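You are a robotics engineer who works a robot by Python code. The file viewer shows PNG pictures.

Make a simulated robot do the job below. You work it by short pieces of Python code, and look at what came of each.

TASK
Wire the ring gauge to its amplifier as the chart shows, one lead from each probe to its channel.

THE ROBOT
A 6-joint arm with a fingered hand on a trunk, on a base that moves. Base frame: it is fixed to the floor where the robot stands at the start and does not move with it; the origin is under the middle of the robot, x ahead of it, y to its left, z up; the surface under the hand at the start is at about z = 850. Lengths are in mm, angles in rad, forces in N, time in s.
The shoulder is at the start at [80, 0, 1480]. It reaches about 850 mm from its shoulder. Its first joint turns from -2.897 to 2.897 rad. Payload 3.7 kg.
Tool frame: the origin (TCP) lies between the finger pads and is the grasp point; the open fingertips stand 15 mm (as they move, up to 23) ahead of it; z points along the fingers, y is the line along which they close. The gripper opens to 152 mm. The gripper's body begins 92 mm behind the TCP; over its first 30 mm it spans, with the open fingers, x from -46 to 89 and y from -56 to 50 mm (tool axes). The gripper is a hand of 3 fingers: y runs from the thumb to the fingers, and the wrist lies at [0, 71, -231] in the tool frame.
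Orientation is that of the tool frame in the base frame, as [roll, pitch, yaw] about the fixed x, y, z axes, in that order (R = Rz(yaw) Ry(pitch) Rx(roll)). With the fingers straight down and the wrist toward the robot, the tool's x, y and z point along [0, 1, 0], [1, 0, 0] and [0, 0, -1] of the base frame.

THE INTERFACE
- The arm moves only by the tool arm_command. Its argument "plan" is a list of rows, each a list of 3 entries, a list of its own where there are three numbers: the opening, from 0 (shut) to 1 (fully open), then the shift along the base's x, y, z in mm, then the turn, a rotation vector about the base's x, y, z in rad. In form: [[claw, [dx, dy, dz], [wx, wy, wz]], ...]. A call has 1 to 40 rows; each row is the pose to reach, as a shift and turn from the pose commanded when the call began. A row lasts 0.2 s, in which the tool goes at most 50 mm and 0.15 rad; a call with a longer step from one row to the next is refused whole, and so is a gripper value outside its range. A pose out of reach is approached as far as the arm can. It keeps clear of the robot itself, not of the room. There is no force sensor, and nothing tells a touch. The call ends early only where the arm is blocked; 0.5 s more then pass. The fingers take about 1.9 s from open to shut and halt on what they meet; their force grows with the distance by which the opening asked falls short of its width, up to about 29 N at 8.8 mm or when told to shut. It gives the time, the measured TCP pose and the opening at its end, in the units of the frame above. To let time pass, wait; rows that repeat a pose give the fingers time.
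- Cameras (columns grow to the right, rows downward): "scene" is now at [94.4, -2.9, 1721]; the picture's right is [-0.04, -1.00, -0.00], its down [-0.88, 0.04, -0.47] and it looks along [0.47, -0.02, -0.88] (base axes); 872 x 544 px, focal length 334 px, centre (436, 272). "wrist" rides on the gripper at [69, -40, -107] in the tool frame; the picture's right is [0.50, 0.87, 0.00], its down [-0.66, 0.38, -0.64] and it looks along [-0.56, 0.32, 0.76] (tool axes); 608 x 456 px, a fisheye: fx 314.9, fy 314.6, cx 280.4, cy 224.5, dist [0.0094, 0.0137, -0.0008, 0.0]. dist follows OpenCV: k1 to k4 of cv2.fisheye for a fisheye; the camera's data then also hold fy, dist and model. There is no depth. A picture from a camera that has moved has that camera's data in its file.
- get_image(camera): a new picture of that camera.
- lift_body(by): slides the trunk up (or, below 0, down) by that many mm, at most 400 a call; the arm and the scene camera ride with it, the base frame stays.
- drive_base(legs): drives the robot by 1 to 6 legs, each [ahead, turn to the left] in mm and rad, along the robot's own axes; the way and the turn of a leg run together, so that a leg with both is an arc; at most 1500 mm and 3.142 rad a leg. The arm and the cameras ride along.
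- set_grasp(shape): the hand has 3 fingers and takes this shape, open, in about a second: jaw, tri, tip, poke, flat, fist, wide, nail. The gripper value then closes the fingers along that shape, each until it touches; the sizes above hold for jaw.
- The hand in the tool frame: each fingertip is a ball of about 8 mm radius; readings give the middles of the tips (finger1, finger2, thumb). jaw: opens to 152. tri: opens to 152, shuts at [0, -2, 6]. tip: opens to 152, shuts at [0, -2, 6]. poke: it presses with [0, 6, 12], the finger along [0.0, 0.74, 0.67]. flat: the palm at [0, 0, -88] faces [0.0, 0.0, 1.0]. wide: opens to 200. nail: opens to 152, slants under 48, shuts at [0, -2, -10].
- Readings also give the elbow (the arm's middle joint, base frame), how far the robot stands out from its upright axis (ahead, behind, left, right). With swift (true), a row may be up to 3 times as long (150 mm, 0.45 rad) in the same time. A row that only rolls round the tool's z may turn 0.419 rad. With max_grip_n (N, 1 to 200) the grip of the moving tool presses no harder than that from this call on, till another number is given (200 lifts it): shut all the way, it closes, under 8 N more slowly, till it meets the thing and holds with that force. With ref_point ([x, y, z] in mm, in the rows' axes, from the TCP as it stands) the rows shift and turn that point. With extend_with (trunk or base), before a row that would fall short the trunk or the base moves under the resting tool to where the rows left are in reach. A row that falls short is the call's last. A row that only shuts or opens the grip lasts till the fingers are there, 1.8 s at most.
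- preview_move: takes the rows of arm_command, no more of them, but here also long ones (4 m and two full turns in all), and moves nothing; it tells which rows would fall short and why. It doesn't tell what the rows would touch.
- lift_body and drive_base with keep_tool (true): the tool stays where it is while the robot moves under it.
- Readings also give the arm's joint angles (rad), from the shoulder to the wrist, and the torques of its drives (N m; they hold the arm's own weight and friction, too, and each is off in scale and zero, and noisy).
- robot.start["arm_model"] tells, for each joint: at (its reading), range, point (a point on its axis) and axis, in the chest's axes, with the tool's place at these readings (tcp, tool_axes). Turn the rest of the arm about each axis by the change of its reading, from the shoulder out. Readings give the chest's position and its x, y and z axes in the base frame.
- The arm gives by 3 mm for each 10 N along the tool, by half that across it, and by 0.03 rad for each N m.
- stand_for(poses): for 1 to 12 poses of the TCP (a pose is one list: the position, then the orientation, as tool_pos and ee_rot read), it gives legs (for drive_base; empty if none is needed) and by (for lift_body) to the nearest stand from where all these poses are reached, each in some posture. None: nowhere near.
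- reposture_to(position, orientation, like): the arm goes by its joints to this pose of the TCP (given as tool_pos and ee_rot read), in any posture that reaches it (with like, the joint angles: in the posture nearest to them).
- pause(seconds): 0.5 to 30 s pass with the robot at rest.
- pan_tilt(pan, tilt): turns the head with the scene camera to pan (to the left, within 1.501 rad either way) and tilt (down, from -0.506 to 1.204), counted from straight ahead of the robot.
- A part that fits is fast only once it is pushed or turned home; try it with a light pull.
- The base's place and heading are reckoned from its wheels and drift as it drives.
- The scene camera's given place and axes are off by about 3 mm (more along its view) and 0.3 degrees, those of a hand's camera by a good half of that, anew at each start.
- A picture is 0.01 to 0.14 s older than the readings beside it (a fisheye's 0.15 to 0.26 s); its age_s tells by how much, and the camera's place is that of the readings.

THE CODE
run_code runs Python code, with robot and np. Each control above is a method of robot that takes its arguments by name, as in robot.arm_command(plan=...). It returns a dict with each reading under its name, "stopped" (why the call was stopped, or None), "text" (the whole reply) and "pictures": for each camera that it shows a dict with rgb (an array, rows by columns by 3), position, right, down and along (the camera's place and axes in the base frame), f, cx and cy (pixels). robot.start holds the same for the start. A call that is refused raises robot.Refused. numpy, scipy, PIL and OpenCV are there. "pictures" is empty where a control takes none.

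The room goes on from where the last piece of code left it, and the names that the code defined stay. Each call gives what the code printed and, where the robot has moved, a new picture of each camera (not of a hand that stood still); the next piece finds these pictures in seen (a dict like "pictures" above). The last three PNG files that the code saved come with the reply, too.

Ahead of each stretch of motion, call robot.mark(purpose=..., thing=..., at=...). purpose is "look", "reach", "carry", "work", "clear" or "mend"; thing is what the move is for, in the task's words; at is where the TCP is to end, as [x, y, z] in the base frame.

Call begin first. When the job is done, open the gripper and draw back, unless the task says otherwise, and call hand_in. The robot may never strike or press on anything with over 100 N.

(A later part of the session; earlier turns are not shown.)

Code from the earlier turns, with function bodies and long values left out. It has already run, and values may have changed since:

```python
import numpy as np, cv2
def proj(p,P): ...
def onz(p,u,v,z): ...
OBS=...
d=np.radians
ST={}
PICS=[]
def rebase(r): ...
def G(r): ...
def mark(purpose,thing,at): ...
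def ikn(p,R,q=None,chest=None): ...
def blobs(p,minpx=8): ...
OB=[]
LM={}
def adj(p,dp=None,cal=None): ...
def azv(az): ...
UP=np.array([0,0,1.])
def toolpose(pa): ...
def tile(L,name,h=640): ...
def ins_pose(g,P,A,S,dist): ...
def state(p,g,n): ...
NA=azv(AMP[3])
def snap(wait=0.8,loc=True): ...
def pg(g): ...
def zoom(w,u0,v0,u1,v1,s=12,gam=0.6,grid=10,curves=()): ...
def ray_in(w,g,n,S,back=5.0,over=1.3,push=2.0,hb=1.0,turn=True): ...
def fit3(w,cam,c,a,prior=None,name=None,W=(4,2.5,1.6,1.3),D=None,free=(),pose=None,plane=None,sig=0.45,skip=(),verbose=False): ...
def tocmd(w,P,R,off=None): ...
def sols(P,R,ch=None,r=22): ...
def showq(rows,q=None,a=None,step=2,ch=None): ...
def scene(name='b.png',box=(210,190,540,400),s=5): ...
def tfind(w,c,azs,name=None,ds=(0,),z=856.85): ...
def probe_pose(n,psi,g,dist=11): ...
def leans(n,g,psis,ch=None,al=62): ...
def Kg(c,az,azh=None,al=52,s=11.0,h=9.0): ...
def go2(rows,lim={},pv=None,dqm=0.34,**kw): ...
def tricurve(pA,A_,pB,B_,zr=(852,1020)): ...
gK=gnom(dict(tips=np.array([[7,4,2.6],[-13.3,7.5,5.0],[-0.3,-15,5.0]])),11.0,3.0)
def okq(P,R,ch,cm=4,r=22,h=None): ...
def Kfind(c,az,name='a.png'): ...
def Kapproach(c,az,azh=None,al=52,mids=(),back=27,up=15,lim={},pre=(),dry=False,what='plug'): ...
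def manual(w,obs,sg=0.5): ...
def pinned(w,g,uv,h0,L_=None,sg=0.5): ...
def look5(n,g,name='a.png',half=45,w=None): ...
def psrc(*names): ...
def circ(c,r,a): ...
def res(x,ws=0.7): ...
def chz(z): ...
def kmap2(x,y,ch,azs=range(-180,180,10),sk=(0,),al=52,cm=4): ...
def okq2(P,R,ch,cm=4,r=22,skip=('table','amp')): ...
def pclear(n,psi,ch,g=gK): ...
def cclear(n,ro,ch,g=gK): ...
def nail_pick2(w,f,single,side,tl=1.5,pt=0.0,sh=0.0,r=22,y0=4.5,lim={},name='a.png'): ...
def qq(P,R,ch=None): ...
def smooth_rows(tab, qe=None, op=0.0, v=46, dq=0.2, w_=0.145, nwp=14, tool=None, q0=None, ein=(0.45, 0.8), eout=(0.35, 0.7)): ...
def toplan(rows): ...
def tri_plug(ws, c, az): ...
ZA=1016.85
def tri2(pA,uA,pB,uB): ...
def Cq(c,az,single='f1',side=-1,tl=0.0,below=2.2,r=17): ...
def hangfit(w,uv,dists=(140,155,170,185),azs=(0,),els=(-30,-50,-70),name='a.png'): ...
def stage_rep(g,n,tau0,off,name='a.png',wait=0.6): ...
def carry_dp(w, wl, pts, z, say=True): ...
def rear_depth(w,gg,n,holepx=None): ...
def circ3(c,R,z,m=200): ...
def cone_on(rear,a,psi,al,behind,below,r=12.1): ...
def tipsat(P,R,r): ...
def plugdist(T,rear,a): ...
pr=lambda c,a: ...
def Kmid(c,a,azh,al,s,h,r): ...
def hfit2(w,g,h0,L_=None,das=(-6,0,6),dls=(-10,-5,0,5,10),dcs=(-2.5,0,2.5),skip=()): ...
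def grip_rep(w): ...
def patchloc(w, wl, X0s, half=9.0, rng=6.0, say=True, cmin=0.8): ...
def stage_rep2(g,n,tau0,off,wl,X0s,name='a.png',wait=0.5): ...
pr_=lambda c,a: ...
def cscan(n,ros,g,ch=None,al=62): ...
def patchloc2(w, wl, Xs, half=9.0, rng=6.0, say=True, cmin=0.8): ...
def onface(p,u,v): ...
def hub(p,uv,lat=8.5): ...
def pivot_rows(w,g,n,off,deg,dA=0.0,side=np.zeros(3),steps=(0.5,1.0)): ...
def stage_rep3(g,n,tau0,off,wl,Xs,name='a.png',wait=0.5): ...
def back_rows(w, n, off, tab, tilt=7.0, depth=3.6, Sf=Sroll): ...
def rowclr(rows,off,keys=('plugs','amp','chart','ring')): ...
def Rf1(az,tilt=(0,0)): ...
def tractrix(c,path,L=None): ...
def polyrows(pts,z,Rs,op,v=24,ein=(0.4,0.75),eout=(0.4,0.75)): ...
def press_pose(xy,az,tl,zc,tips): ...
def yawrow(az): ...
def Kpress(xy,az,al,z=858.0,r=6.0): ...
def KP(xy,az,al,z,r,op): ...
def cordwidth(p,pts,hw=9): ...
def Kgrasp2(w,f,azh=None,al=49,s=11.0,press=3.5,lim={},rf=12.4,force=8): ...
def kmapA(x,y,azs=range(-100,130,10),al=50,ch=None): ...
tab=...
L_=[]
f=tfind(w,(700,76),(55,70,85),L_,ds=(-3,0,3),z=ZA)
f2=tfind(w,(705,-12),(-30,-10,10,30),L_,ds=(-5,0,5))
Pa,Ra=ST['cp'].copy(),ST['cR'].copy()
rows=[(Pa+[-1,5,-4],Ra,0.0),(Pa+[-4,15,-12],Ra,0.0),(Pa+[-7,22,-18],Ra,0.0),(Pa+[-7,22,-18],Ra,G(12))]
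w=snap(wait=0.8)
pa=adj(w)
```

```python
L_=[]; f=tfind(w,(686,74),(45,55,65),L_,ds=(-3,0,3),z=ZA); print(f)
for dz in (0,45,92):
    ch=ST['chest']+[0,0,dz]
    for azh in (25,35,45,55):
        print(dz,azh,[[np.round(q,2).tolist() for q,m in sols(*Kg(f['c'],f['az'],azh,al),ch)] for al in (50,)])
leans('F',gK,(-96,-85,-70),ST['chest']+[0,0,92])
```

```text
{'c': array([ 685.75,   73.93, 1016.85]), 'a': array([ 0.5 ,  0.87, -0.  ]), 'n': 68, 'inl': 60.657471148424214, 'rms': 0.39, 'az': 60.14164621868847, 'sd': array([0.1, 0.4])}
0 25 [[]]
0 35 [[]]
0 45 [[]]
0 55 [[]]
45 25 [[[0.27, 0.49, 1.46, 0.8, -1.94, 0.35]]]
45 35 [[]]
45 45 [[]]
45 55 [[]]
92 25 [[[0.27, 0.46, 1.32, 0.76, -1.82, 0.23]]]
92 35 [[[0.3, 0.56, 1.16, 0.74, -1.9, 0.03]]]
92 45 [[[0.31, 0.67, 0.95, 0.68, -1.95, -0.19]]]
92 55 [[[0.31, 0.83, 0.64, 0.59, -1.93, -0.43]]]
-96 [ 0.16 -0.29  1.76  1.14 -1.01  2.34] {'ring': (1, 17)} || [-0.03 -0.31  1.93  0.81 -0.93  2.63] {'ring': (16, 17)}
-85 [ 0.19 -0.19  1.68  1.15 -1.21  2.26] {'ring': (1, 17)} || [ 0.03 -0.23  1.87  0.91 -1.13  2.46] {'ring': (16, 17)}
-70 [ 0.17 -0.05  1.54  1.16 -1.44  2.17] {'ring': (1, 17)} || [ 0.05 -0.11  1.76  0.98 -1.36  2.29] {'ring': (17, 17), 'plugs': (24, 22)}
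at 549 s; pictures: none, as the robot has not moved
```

```python
print(ST['r']['trunk travel left (down, up)'])
Pa,Ra=ST['cp'].copy(),ST['cR'].copy(); mark('reach','plug for probe F',f['c']); go2([(Pa+UP*4,Ra,G(17)),(Pa+UP*14,Ra,G(22))],max_grip_n=9)
r=robot.lift_body(by=90); rebase(r); print(ST['chest'],ST['cp'],ST['q'])
w=snap(wait=0.3); pa=adj(w); print([(np.round(onz(pa,*c_,ZA)),a_,np.round(c_)) for c_,a_ in blobs(pa,100) if c_[1]<200])
mids=[((0.25,-1.25,2.1),(612,75,1115),G(22)),((0.5,-1.6,1.0),(635,60,1100),G(22)),((0.68,-1.88,0.15),(655,50,1078),G(22))]
rows=Kapproach(f['c'],f['az'],45,51,mids,dry=True,back=24,up=10,lim={'amp':-12})
```

```text
[-742.0, 98.0]
rows 2 q end [-0.03  0.2   2.2   0.04 -1.37  2.95] q5 -1.37..-1.33 q6 2.95..2.95 elbow 0.55 {}
t 551.3 p [590.4, 78.7, 1114.6] e [-2.819, -0.136, -1.437] gap 28.4 tips [[20.0, 11.2, 6.3], [-18.7, 10.4, 5.9], [-0.4, -22.4, 6.4]] 
  q [-0.035, 0.192, 0.0, 2.201, 0.033, -1.367, 2.957] tau [0.57, 11.59, -0.68, 5.48, -0.19, 0.9, 0.04] chest [63.6, 85.4, 1471.9] stop None
[  63.6   85.4 1471.9] [ 590.4   78.7 1114.6] [-0.04  0.19  2.2   0.03 -1.37  2.96]
[(array([ 661.,    4., 1017.]), np.int32(198), array([299.,  15.])), (array([ 687.,   73., 1017.]), np.int32(524), array([212.,  68.])), (array([ 630.,   65., 1017.]), np.int32(342), array([275., 107.])), (array([ 631.,   89., 1017.]), np.int32(314), array([254., 130.]))]
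Traceback (most recent call last):
  File "code460", line 6, in <module>
    rows=Kapproach(f['c'],f['az'],45,51,mids,dry=True,back=24,up=10,lim={'amp':-12})
  File "code232", line 5, in Kapproach
    ql=okq(Pl,Rk,ST['chest'],cm=-50); assert ql is not None,'look pose'
                                             ^^^^^^^^^^^^^^
AssertionError: look pose
at 551 s; pictures: scene, wrist
```

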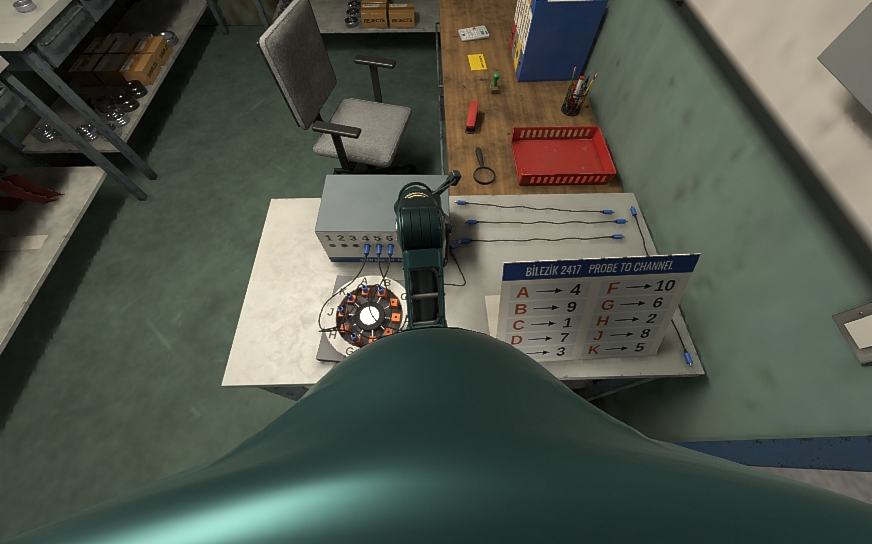

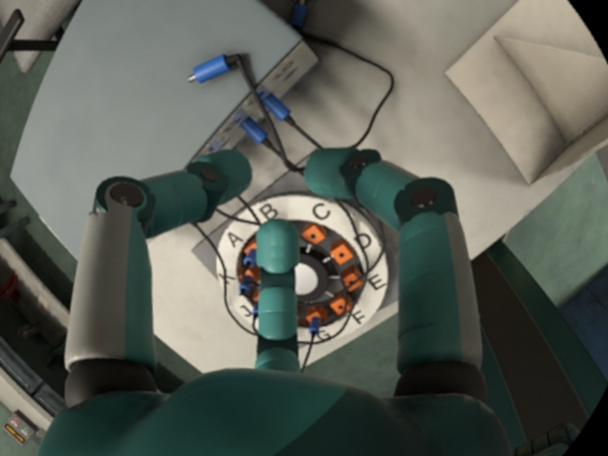

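```python
L_=[]; f=tfind(w,(687,73),(50,60,70),L_,ds=(-3,0,3),z=ZA); print(f)
for azh in (40,46,52):
  for al in (51,54,57):
    Pk,Rk=Kg(f['c'],f['az'],azh,al); o=[]
    for P in (Pk-UP*5,Pk+UP*4,Pk-Rk[:,2]*14+UP*8):
        s=qq(P,Rk); o.append(s[0][[1,2,4]].tolist() if s else None)
    print(azh,al,o)
```

```text
{'c': array([ 686.54,   73.19, 1016.85]), 'a': array([ 0.48,  0.88, -0.  ]), 'n': 79, 'inl': 64.55285199662052, 'rms': 0.43, 'az': 61.32119010102775, 'sd': array([0.2, 0.5])}
40 51 [[0.61, 1.04, -1.91], [0.61, 1.08, -1.94], None]
40 54 [[0.59, 1.04, -1.89], [0.59, 1.08, -1.91], [0.57, 1.16, -1.97]]
40 57 [[0.58, 1.03, -1.86], [0.58, 1.07, -1.89], [0.55, 1.16, -1.95]]
46 51 [[0.69, 0.9, -1.93], [0.68, 0.94, -1.96], None]
46 54 [[0.67, 0.89, -1.91], [0.67, 0.93, -1.94], None]
46 57 [[0.66, 0.88, -1.89], [0.66, 0.92, -1.92], [0.63, 1.01, -1.98]]
52 51 [[0.78, 0.71, -1.92], [0.77, 0.77, -1.96], None]
52 54 [[0.77, 0.69, -1.9], [0.76, 0.75, -1.94], None]
52 57 [[0.77, 0.66, -1.88], [0.76, 0.73, -1.92], [0.73, 0.83, -1.99]]
at 551 s; pictures: none, as the robot has not moved
```

```python
Pk,Rk=Kg(f['c'],f['az'],44,55); Pl=Pk+UP*15-Rk[:,2]*3; ql=ikn(Pl,Rk,qq(Pk,Rk)[0]); print(ql)
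tab=[(0.25,(612,78,1112),0.25,-1.45,2.1),(0.55,(645,70,1090),0.5,-1.7,1.0),(0.82,(672,64,1062),0.68,-1.9,0.15)]
rows=smooth_rows(tab,qe=ql,op=G(22),dq=0.3,w_=0.148); showq(rows,step=4)
go2(rows,{'amp':-12},max_grip_n=12); w,f=Kfind(f['c'],f['az'])
```

```text
[ 0.34  0.63  1.05  0.76 -1.97 -0.18]
0 [ 592.   79. 1115.] [-0.04  0.19  2.19  0.05 -1.36  2.89] z [ 0.3 -0.1 -0.9] 
4 [ 605.   78. 1113.] [-0.06  0.21  2.14  0.19 -1.41  2.36] z [ 0.4 -0.3 -0.9] 
8 [ 621.   77. 1108.] [-0.04  0.2   2.09  0.32 -1.51  1.78] z [ 0.6 -0.3 -0.8] 
12 [ 640.   71. 1094.] [ 0.05  0.22  1.99  0.47 -1.66  1.16] z [ 0.7 -0.2 -0.7] 
16 [ 662.   66. 1074.] [ 0.21  0.3   1.77  0.61 -1.83  0.47] z [ 0.8  0.1 -0.6] 
20 [ 682.   68. 1050.] [ 0.33  0.59  1.14  0.75 -1.96 -0.14] z [ 0.6  0.5 -0.6] 
21 [ 684.   69. 1048.] [ 0.34  0.63  1.05  0.76 -1.97 -0.18] z [ 0.6  0.6 -0.6] 
rows 22 q end [ 0.34  0.63  1.05  0.76 -1.97 -0.18] q5 -1.97..-1.36 q6 -0.18..2.89 elbow 0.57 {'amp': (17, 22, 21)}
{'c': array([ 689.81,   72.83, 1016.85]), 'a': array([ 0.5 ,  0.87, -0.  ]), 'n': 54, 'inl': 51.91991648872771, 'rms': 0.36, 'az': 60.14960247902048, 'sd': array([0.1, 0.5])} cmd-tool [-0.66  0.86 -4.72]
at 556 s; pictures: scene, wrist, a.png
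```

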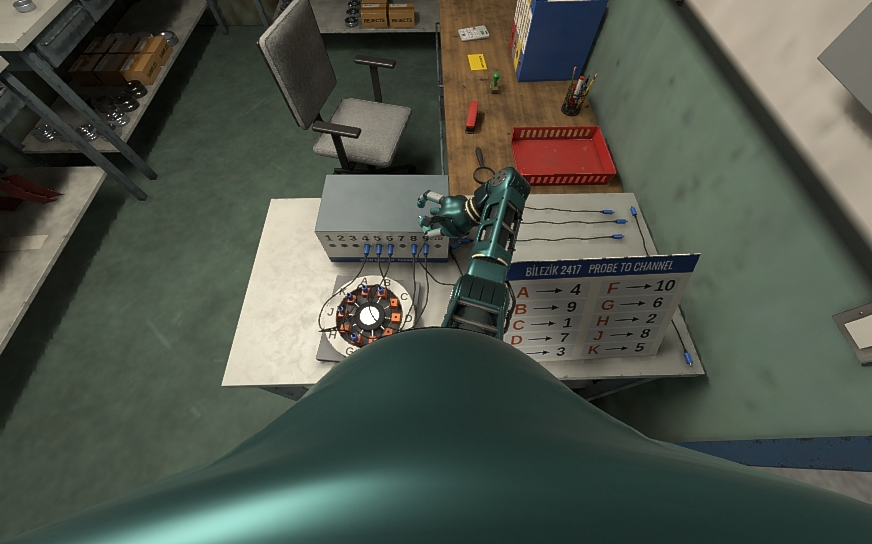

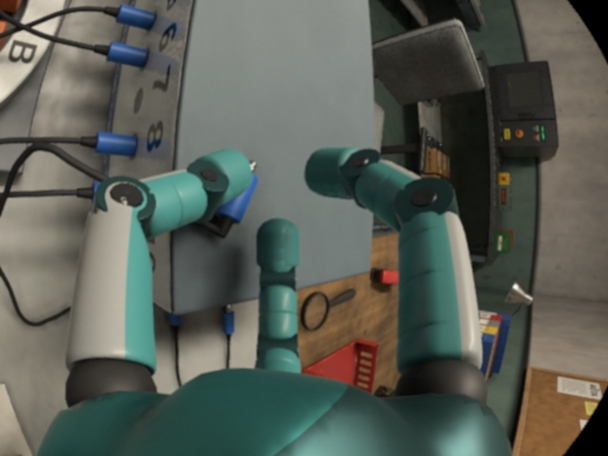

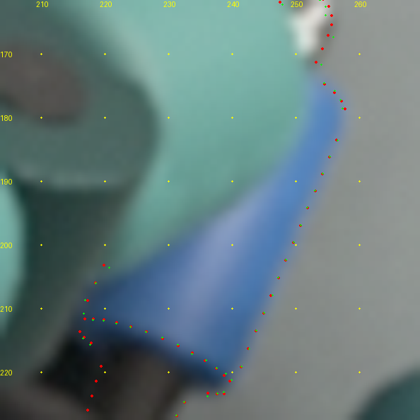

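```python
print(w.get('dp'),[o[1:] for o in OB if o[0] is w],ST['cp']-ST['p'])
pa=adj(w); tp,tR=toolpose(pa); print(tp-ST['p'])
fz=fit3(w,pa,f['c'],f['a'],prior=lambda c,a:np.array([a[2]/0.01]),pose=(tp,tR),W=(2,1.4)); print(fz)
ed=[OBS['amp'][0]+OBS['amp'][1]@np.array([x_,y_,80.]) for x_,y_ in ((-100,173),(-100,100),(-100,0),(-100,-100),(-100,-173),(0,-173),(100,-173),(100,-100),(100,0),(100,173))]
zoom(w,80,0,420,340,s=4,gam=0.8,curves=[(proj(pa,ed),(0,255,0)),(proj(pa,circ(LM['s7'],9,NA)),(0,255,0))]).save('a.png'); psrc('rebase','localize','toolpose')
```

```text
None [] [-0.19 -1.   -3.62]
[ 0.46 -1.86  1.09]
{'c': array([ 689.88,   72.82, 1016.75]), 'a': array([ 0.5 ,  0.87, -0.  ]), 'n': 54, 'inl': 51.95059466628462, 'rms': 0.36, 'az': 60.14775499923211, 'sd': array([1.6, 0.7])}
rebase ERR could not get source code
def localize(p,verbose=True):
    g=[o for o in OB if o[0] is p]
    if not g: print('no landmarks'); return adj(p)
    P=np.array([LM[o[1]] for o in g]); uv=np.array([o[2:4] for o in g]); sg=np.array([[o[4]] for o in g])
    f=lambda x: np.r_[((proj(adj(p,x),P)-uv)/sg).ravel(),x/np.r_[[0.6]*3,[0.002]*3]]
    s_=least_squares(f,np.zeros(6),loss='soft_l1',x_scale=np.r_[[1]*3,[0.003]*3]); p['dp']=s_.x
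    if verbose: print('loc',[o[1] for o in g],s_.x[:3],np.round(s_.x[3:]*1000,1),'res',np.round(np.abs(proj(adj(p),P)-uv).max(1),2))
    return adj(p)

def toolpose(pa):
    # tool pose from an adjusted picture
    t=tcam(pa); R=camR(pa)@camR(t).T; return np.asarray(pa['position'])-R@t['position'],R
at 556 s; pictures: a.png
```

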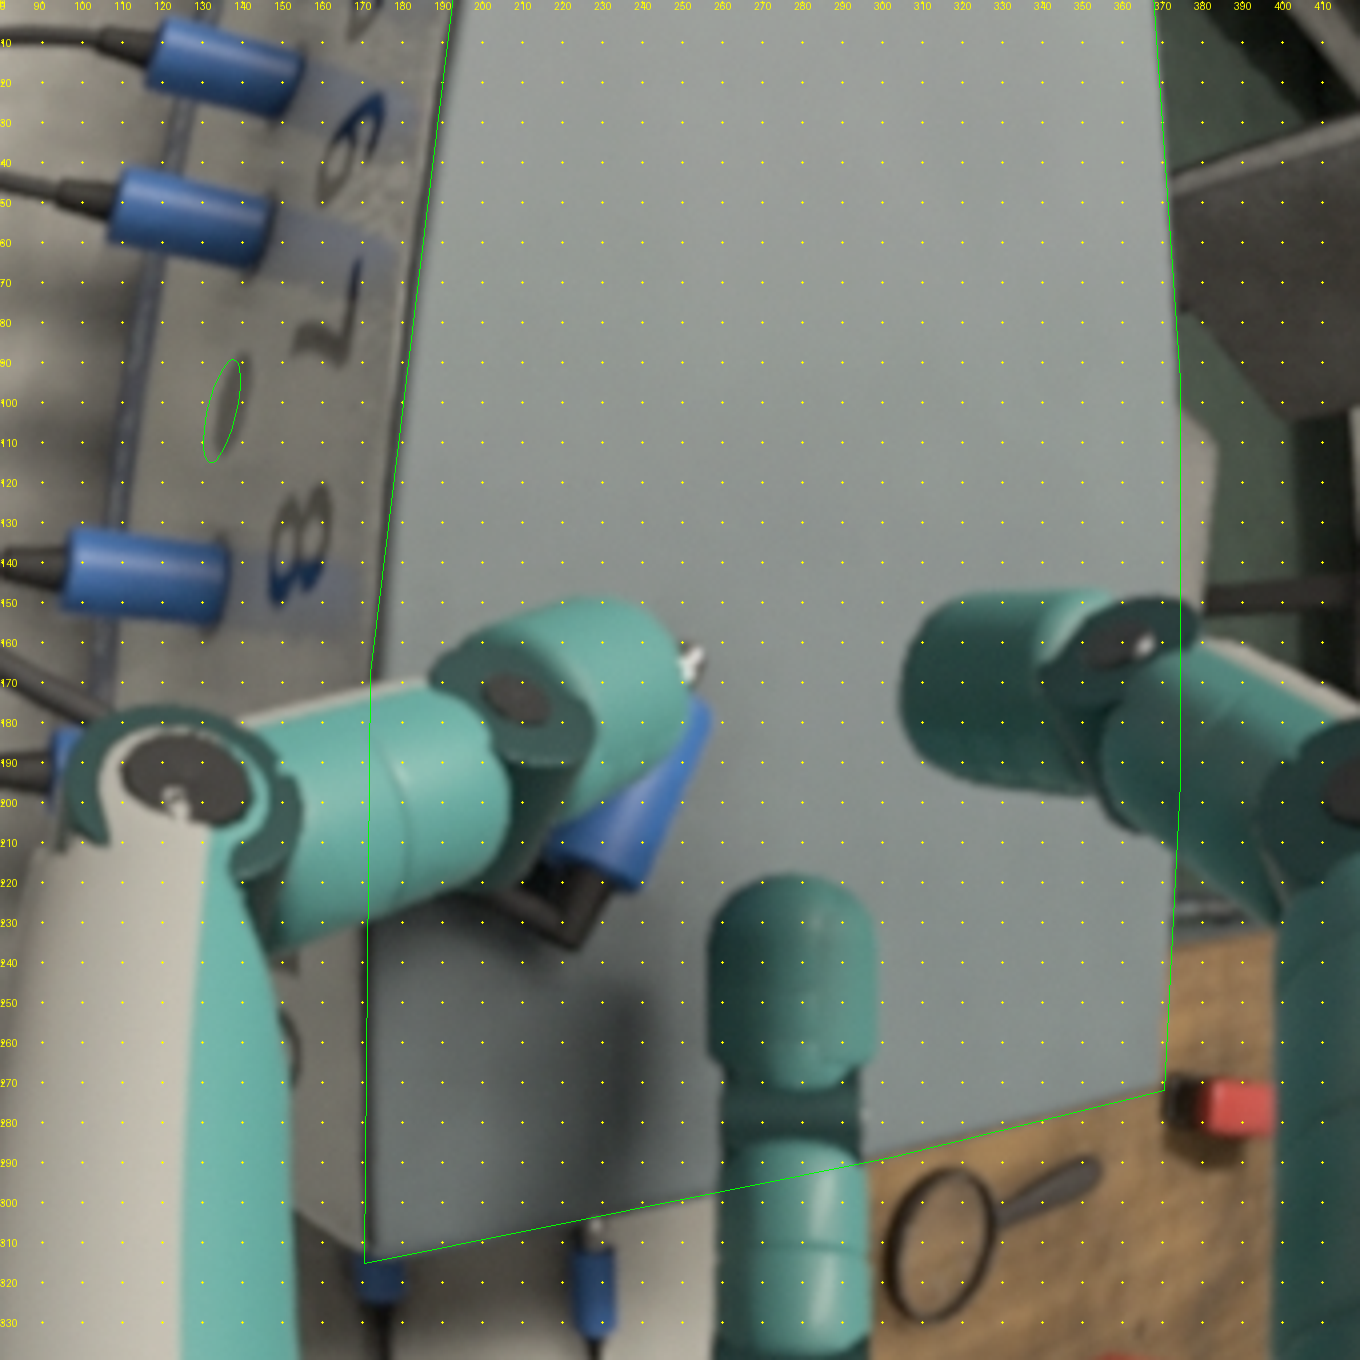

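```python
ST['cp']=ST['cp']+np.array([0,0,4.0])
w,f2,g=Kgrasp2(w,f,azh=47,al=51,lim={'amp':-12},rf=14.0,force=7); pg(g)
```

```text
rows 6 q end [ 0.31  0.71  0.84  0.67 -1.92 -0.27] q5 -1.98..-1.92 q6 -0.27..-0.20 elbow 1.06 {'amp': (-3, 22, 4)}
cmd-tool [ 1.66 -0.32 -2.79] c [ 687.76   73.65 1016.85] az 53.2 n 39 rms 0.37 fingers [  6.29  -1.    17.13  -4.55 -12.88   3.    -2.29  12.25   2.37] s=9.4 h=2.7
gap 21.3 r [ 9.64 14.97 14.63] z [2.5 3.8 4. ] half 12.62
c [-6.57 -4.06  8.21] a [0.59 0.22 0.78] tip [ 6.59  0.93 25.64] rms 0.37 39 alpha 51.1 fing [  6.29  -0.97  17.13  -4.55 -12.87   3.02  -2.29  12.25   2.35]
at 558 s; pictures: scene, wrist, a.png
```

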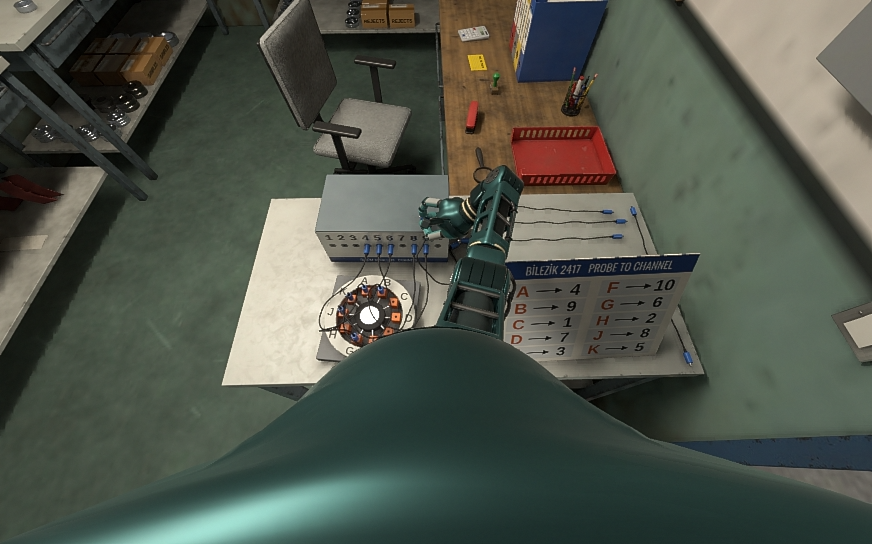

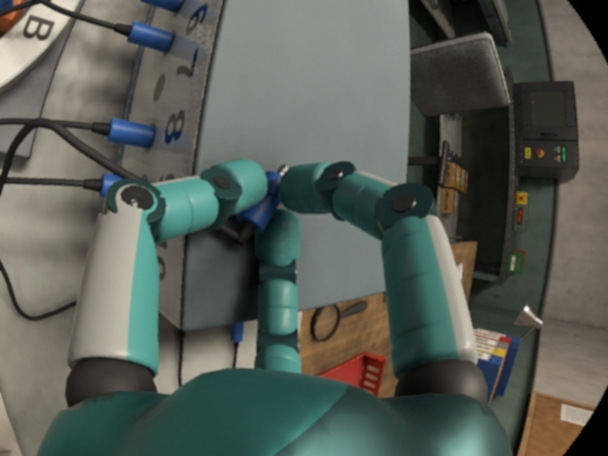

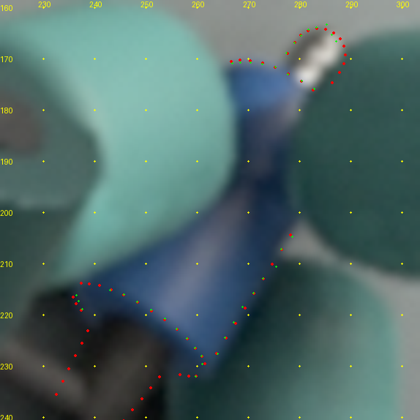

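```python
n='F'; psi=-85; S=azv(d(psi)); Ph,Rh=probe_pose(n,psi,g,16); qh=okq(Ph,Rh,ST['chest'],cm=-50); print(qh); op=ST['cg']; Pa=ST['cp'].copy()
tab=[(0.04,Pa+[-1,0,9],0.67,-1.92,-0.24),(0.15,(680,82,1052),0.68,-1.88,0.05),(0.4,(615,130,1060),0.8,-1.7,0.8),(0.68,(510,195,1020),1.0,-1.5,1.6),(0.88,(435,214,968),1.12,-1.32,2.1)]
rows=smooth_rows(tab,qe=qh,op=op,dq=0.26,w_=0.145,nwp=25,ein=(0.2,0.45,0.8)); showq(rows,a=g['a'],step=3)
mark('carry','plug to probe F',Ph); go2(rows,{'amp':-12},max_grip_n=7)
w,g2=look5(n,g); grip_rep(w)
```

```text
[ 0.16 -0.15  1.74  1.07 -1.28  2.47]
0 [ 688.   72. 1028.] [ 0.31  0.7   0.88  0.67 -1.91 -0.26] z [ 0.5  0.6 -0.6] az 52 el 0
3 [ 681.   81. 1051.] [ 0.26  0.46  1.42  0.68 -1.88  0.03] z [ 0.7  0.4 -0.6] az 41 el 0
6 [ 637.  115. 1059.] [ 0.16  0.22  1.8   0.76 -1.75  0.59] z [ 0.8  0.2 -0.6] az 19 el 0
9 [ 582.  153. 1053.] [ 0.08  0.07  1.98  0.86 -1.63  1.08] z [ 0.7  0.2 -0.7] az 4 el -7
12 [ 528.  187. 1029.] [ 0.04 -0.02  2.02  0.97 -1.54  1.47] z [ 0.5  0.2 -0.8] az -2 el -23
15 [ 480.  205. 1003.] [ 0.05 -0.11  2.01  1.06 -1.43  1.78] z [ 0.3  0.3 -0.9] az -8 el -41
18 [440. 214. 973.] [ 0.1  -0.18  1.93  1.12 -1.33  2.05] z [ 0.1  0.5 -0.9] az -10 el -61
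21 [418. 213. 945.] [ 0.14 -0.17  1.8   1.09 -1.29  2.36] z [-0.1  0.6 -0.8] az -12 el -82
23 [413. 211. 936.] [ 0.16 -0.15  1.74  1.07 -1.28  2.47] z [-0.1  0.6 -0.8] az -144 el -90
rows 24 q end [ 0.16 -0.15  1.74  1.07 -1.28  2.47] q5 -1.92..-1.28 q6 -0.26..2.47 elbow 0.20 {'amp': (-1, 22, 0), 'ring': (20, 17, 23)}
lm []
scores [(38.2, 47), (38.2, 47), (38.2, 47), (38.1, 47), (37.8, 47), (34.9, 41)]
c [-6.75 -4.25 10.51] a [0.62 0.28 0.73] tip [ 7.14  2.07 26.91] rms 0.3 39 alpha 47.1 fing [  8.61  -0.1   19.45  -3.48 -13.36   3.24  -3.18  13.39   3.87]
   sd [0.7 1.3]
tip: depth -13.00  right -1.95  down/near 0.96 | tilt 4.4 1.1 deg | cmd-tool [ 0.19 -2.1   1.45]
gap 17.9 r [12.16 15.16 15.6 ] z [3.6 6.4 4.9] half 13.38
at 564 s; pictures: scene, wrist, a.png
```

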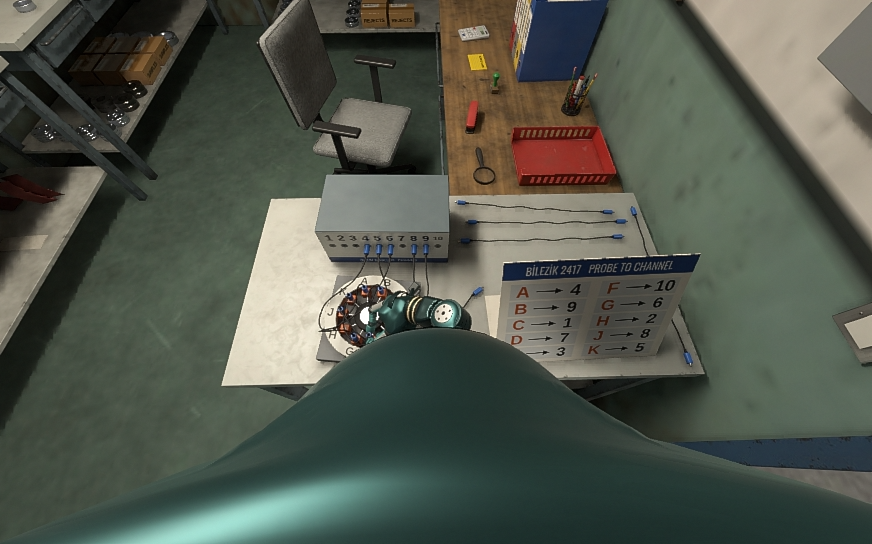

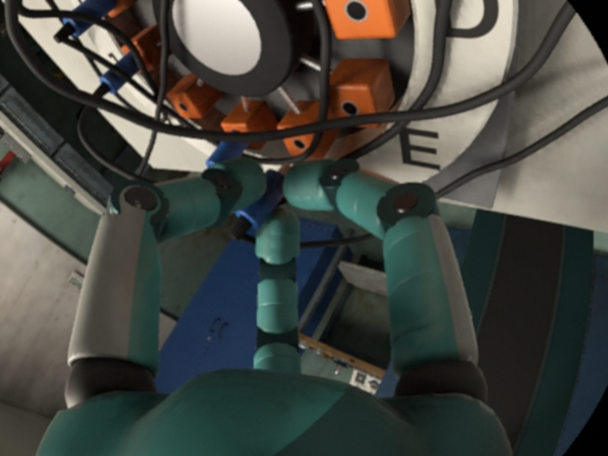

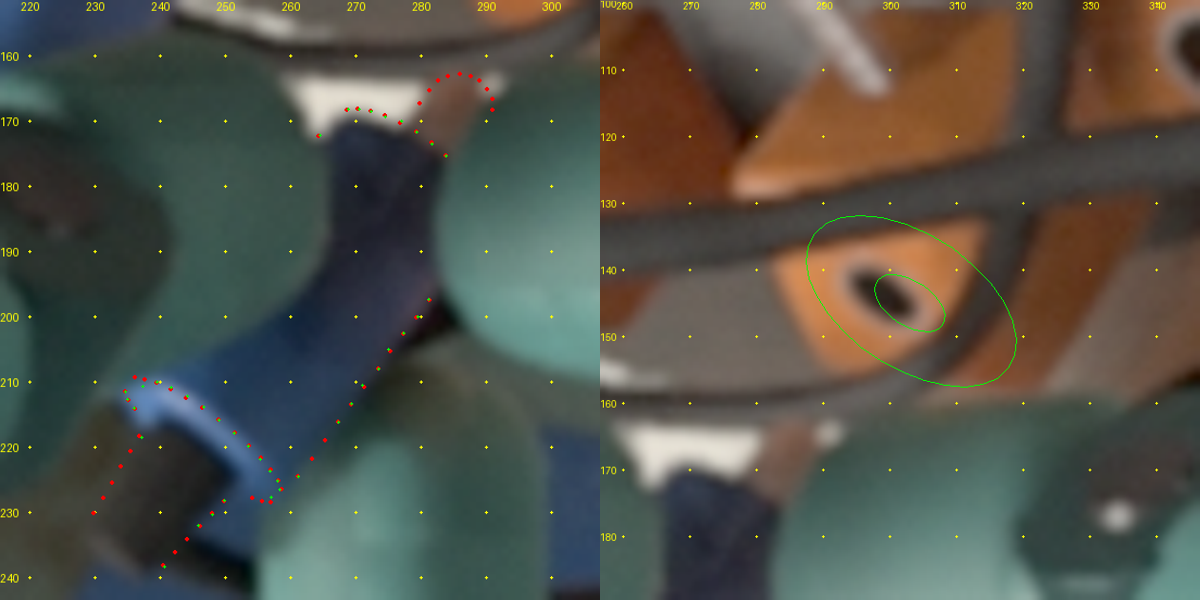

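```python
zoom(w,260,80,380,180,s=10,gam=0.6).save('a.png')
sp=[p for p in PICS if p['rgb'].shape[1]==872 and p['position'][2]<1750]; print(len(sp),[p['id'] for p in sp[-8:]]); sF=sp[-2]
zoom(sF,335,305,400,342,s=20,gam=0.7,grid=5).save('b.png'); print(proj(sF,LM['F']),proj(adj(w),[LM[k] for k in 'DEF']))
```

```text
47 [267, 272, 274, 279, 281, 283, 285, 288]
[365.97 329.01] [[363.09   9.69]
 [354.89 108.84]
 [302.95 145.02]]
at 564 s; pictures: a.png, b.png
```

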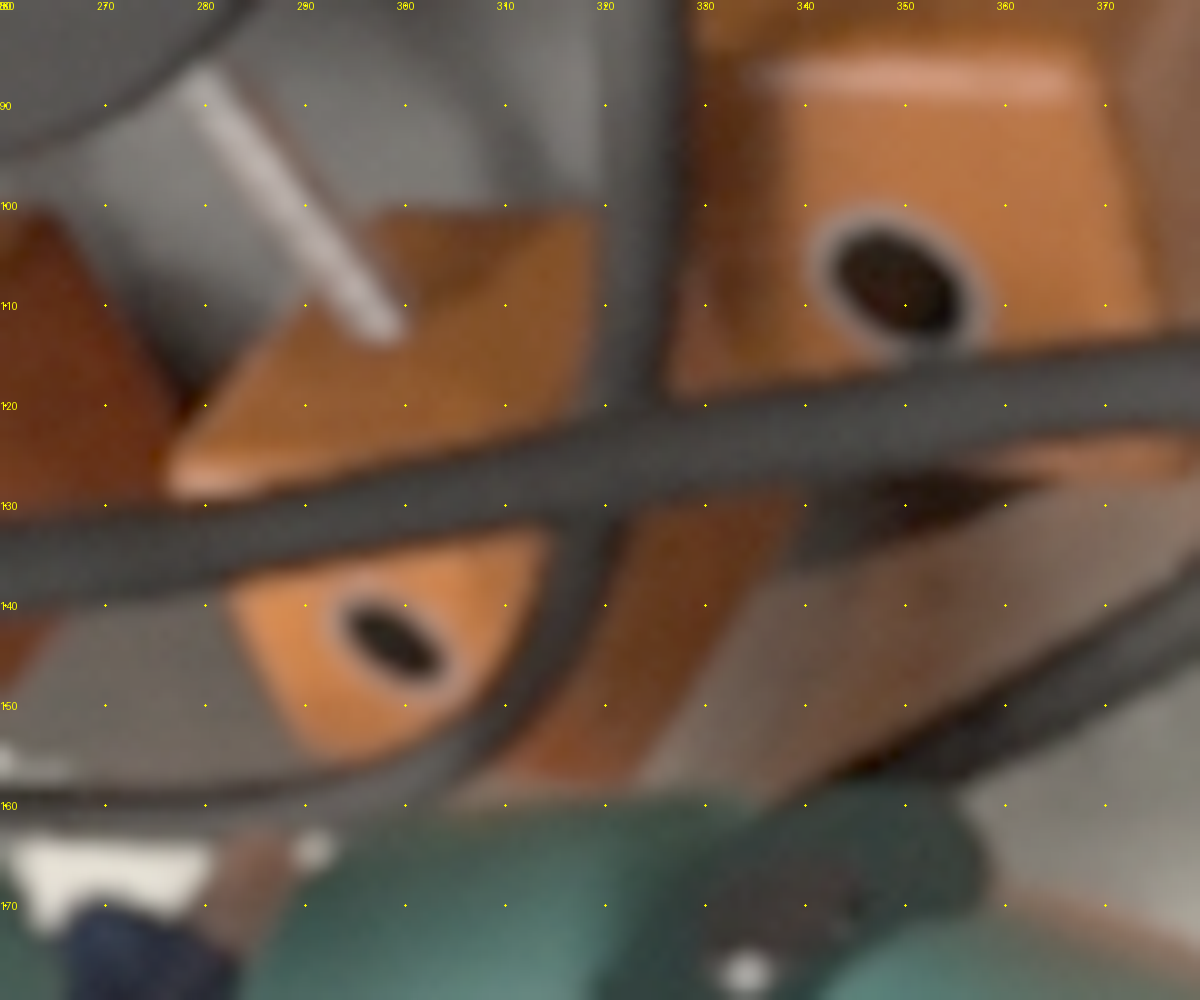

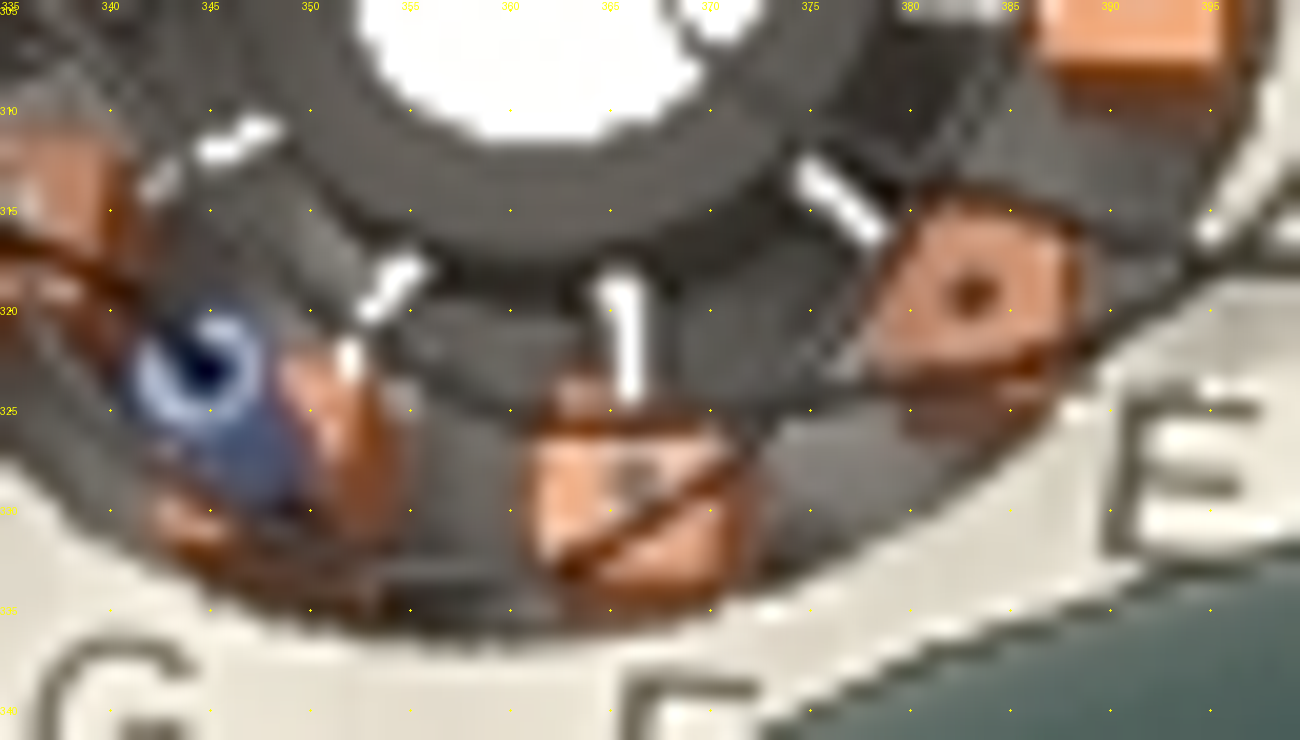

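```python
manual(w,{'F':(298.9,143.6),'E':(349.4,107.9),'D':(357.0,8.5)}); pa=adj(w); state(w,g2,n); wlF=w
sF2=dict(sF); dv=np.array([366.1,328.5])-proj(sF,LM['F']); print(dv, np.array([383.1,319.2])-proj(sF,LM['E']))
Kw=[(250,160),(262,160.5),(280,161),(295,159.5),(305,155.5),(312,148),(317,138),(321,120),(323.5,100),(324,80)]
Ks=np.array([(358,334),(363,333),(367,330.5),(371,327.6),(375,323)])-dv
print(np.round(tricurve(sF,Ks,pa,Kw,zr=(885,960))-np.r_[LM['F'],0],1))
Jw=[(190,131),(230,136),(260,136),(290,132.5),(320,126.5),(350,121.5),(380,117.5),(430,108)]
Js=np.array([(356,323.7),(361,325.3),(366,325.6),(372,325.3),(378,324.3),(384,323)])-dv
print(np.round(tricurve(sF,Js,pa,Jw,zr=(885,990))-np.r_[LM['F'],0],1))
print(np.round(np.array([onz(pa,*uv,898.2) for uv in Kw])-LM['F'],1)[2:8])
```

```text
loc ['F', 'E', 'D'] [-0.79 -1.63 -0.21] [-0.7  0.3  2.1] res [0.35 0.52 0.19]
tip: depth -12.74  right -0.09  down/near 1.98 | tilt 4.4 1.1 deg | cmd-tool [ 1.19 -0.26  1.7 ]
[ 0.13 -0.51] [ 0.09 -0.47]
[[-12.   17.6   0.7   0.1]
 [-10.2   6.6   0.2   0.1]
 [ -5.6  -2.6   2.2   0.2]
 [  1.3 -11.1   0.2   0.1]
 [ 12.6 -19.5  -2.3   0.7]]
[[ 11.2  22.3   4.7   0.2]
 [  8.1  11.7   0.7   0.3]
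 [  7.4   0.7  -1.3   0.3]
 [  7.9 -12.6  -3.3   0.4]
 [  9.4 -26.2  -3.3   0.1]
 [ 11.5 -40.   -2.8   0.3]]
[[-11.1  19.4   1.9]
 [ -9.6   7.2   1.9]
 [ -6.4  -1.5   1.9]
 [ -1.1  -8.9   1.9]
 [  5.4 -15.3   1.9]
 [ 15.8 -22.9   1.9]]
at 564 s; pictures: none, as the robot has not moved
```

```python
wp=[p for p in PICS if p['rgb'].shape[1]==608 and np.linalg.norm(p['tcp']-[411,212,939])<6 and p['position'][2]<1100 and p is not w]; print([(p['id'],p['tcp']) for p in wp]); wp=wp[0]
zoom(wp,180,90,470,260,s=5,gam=0.55).save('a.png')
Jw=[(455,20),(445,70),(425,105),(395,135),(350,158),(285,195.5),(265,201),(240,213)]
print(np.round(tricurve(sF,Js,adj(wp),Jw,zr=(885,990))-np.r_[LM['F'],0],1))
```

```text
[('P273', array([411.8, 213.1, 940. ]))]
[[ -4.9  12.3  48.7   0.1]
 [ -5.7   3.5  39.2   0.1]
 [ -5.3  -6.3  34.2   0.4]
 [ -2.6 -17.8  26.2   0.3]
 [  1.1 -29.9  19.7   0.1]
 [  5.3 -42.4  14.2   0.1]]
at 564 s; pictures: a.png
```

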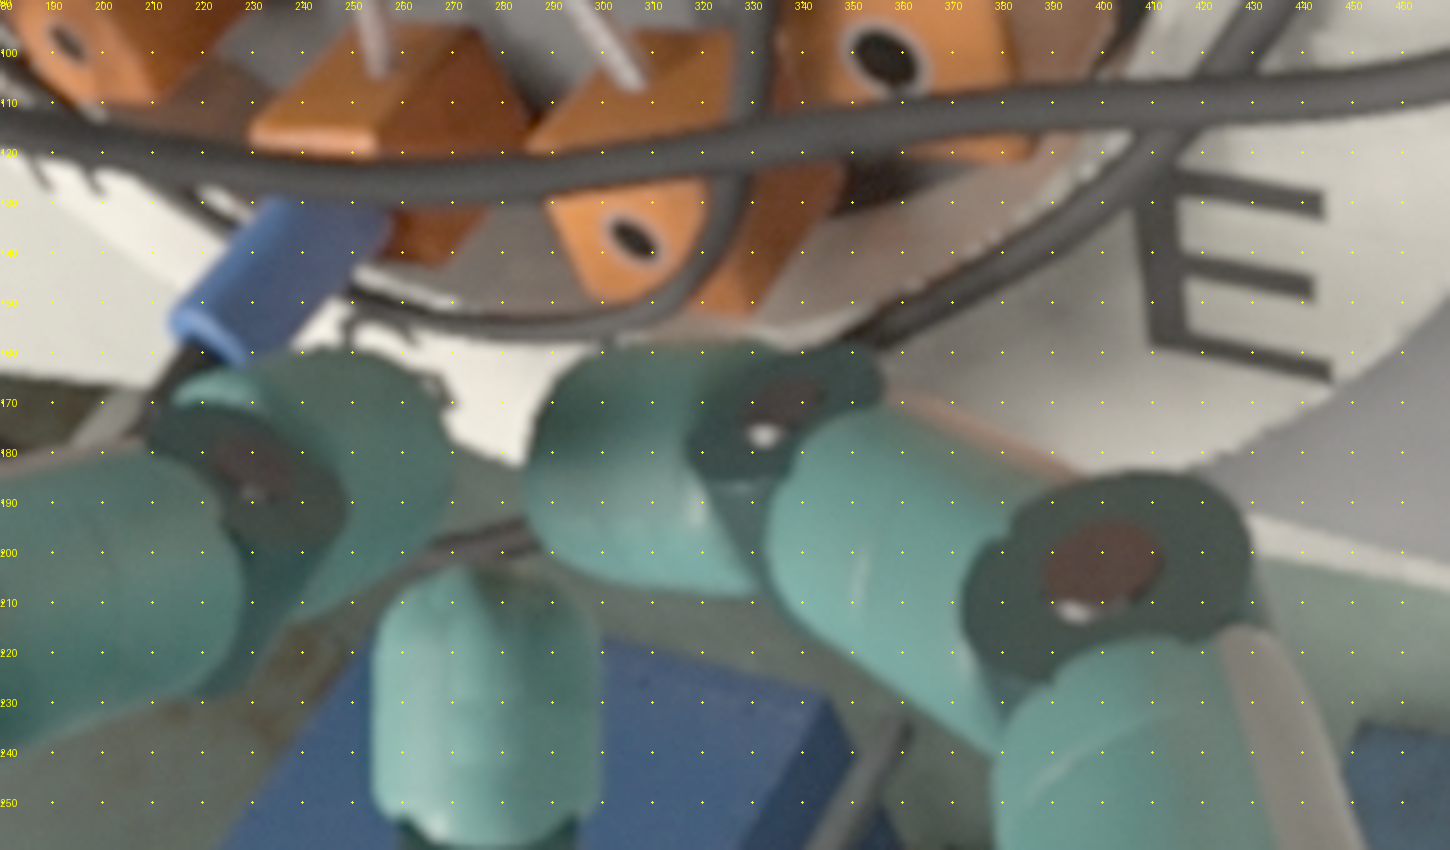

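```python
g=g2; tp,tR=toolpose(pa); off=ST['cp']-tp; op=ST['cg']; u=azv(d(208))
def tiprow(X,A=-UP):
    P,R=ins_pose(g,X,A,S,0.0); return (*tocmd(w,P,R,off),op)
rows=[tiprow(LM[n]+UP*6+u*0.3),tiprow(LM[n]+UP*1.4+u*0.8),tiprow(LM[n]+UP*1.0+u*4.5),tiprow(LM[n]+UP*1.0+u*9.5),tiprow(LM[n]+UP*2.5+u*5),tiprow(LM[n]+UP*6-u*3)]
mark('work',"nudge K's cord off probe F",rows[-1][0]); go2(rows,{'ring':-4},pv=False,max_grip_n=7)
w=snap(); patchF=[(onz(adj(wlF),420,148,894),UP)]; zoom(w,240,100,360,200,s=10,gam=0.6,curves=[(proj(adj(w),circ(LM[n]+UP*2,8.9,UP)),(0,255,0))]).save('a.png'); print([o[1] for o in OB if o[0] is w])
```

```text
rows 6 q end [ 0.22 -0.14  1.65  1.18 -1.28  2.37] q5 -1.31..-1.28 q6 2.33..2.37 elbow 0.23 {'ring': (7, 18, 1)}
['D', 'E', 'H']
at 567 s; pictures: scene, wrist, a.png
```

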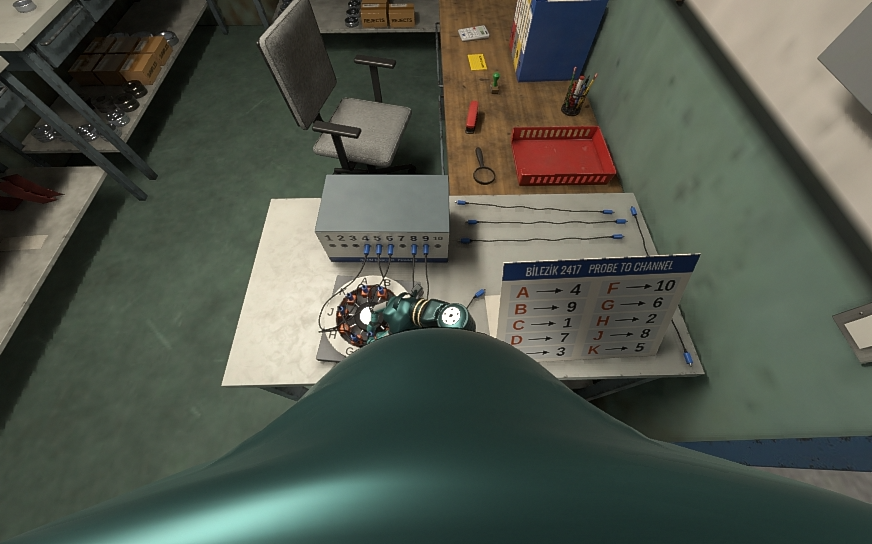

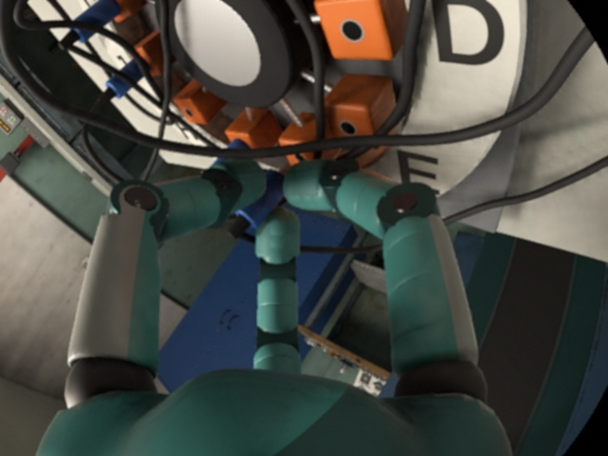

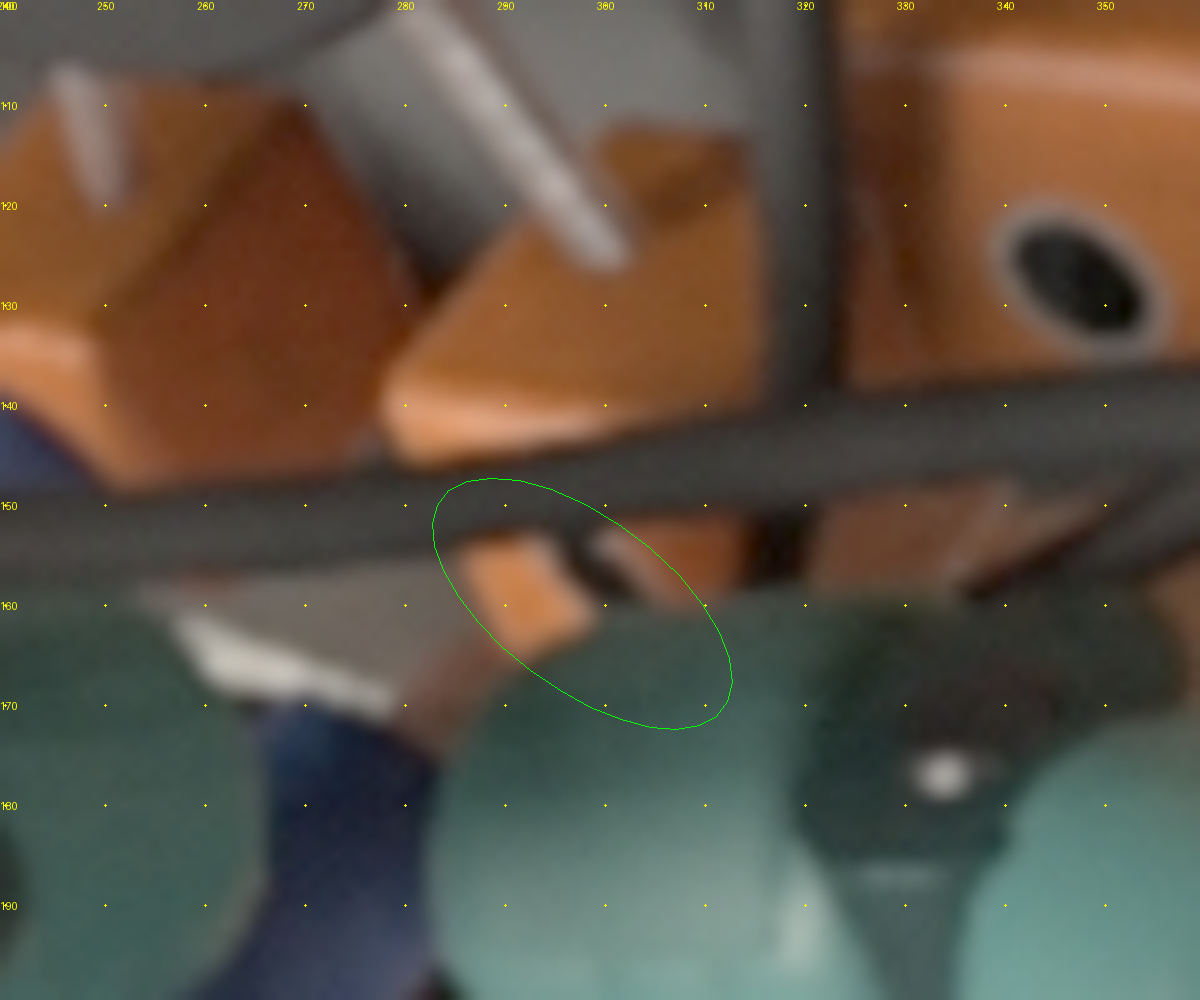

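```python
manual(w,{'F':(298.6,155.6)}); L_=[]; g3=pinned(w,g,(285.2,167.5),3.3,L_); state(w,g3,n); tile(L_,'b.png',h=450); wlF2=w
XF=[(onz(adj(w),470,30,894),UP),(onz(adj(w),352,31,896.3),UP),(onz(adj(w),348,127,896.3),UP)]
rows=ray_in(w,g3,n,S,back=3.5,over=0.8,push=3.6); tau0=ST['r']['joint torques']; off=ST['cp']-toolpose(adj(w))[0]
mark('work','plug into probe F',rows[-1][0]); go2(rows,{'ring':-7,'plugs':0},pv=False,max_grip_n=7)
w,g4=stage_rep3(g3,n,tau0,off,wlF2,XF)
```

```text
loc ['D', 'E', 'H', 'F'] [-0.37 -1.75 -0.69] [-0.3 -0.1  0.9] res [0.05 0.23 0.17 1.71]
c [-7.   -4.71 10.76] a [0.64 0.28 0.72] tip [ 7.25  1.67 26.82] rms 0.67 45 alpha 45.8 fing [  9.13  -0.46  19.75  -3.39 -13.62   3.79  -2.91  13.13   4.45]
ball px [285.26 167.57]
tip: depth -7.79  right -0.29  down/near -2.93 | tilt 1.4 -0.1 deg | cmd-tool [ 1.16  0.82 -0.03]
ray [-0.53  0.73 -0.43] turn [1.4 0.1 0. ]
rows 6 q end [ 0.24 -0.14  1.57  1.22 -1.28  2.3 ] q5 -1.30..-1.28 q6 2.30..2.33 elbow 0.25 {'gauge': (22, 18, 5), 'ring': (-2, 18, 5)}
dp [-0.62 -1.63 -0.87] force [1.96 0.82 0.7 ] lag [ 0.29 -0.63 -0.36]
gap 14.0 r [6.71 9.47 9.3 ] z [1.5 2.8 3.9] half 8.22
fingers from hole [-13.37  17.33  -0.29 -20.84   9.06   8.66 -18.92   6.9   -7.52]
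c [-7.   -4.71 10.76] a [0.64 0.28 0.72] tip [ 7.25  1.67 26.82] rms 9 0 alpha 45.8 fing [ 3.82 -0.45 17.3  -3.67 -8.63  8.3  -1.71  7.67  7.54]
slip 0.0
tip: depth 5.22  right 0.06  down/near 0.70 | tilt 0.0 -0.2 deg | cmd-tool [ 1.52  1.46 -0.32]
at 569 s; pictures: scene, wrist, b.png, a.png
```

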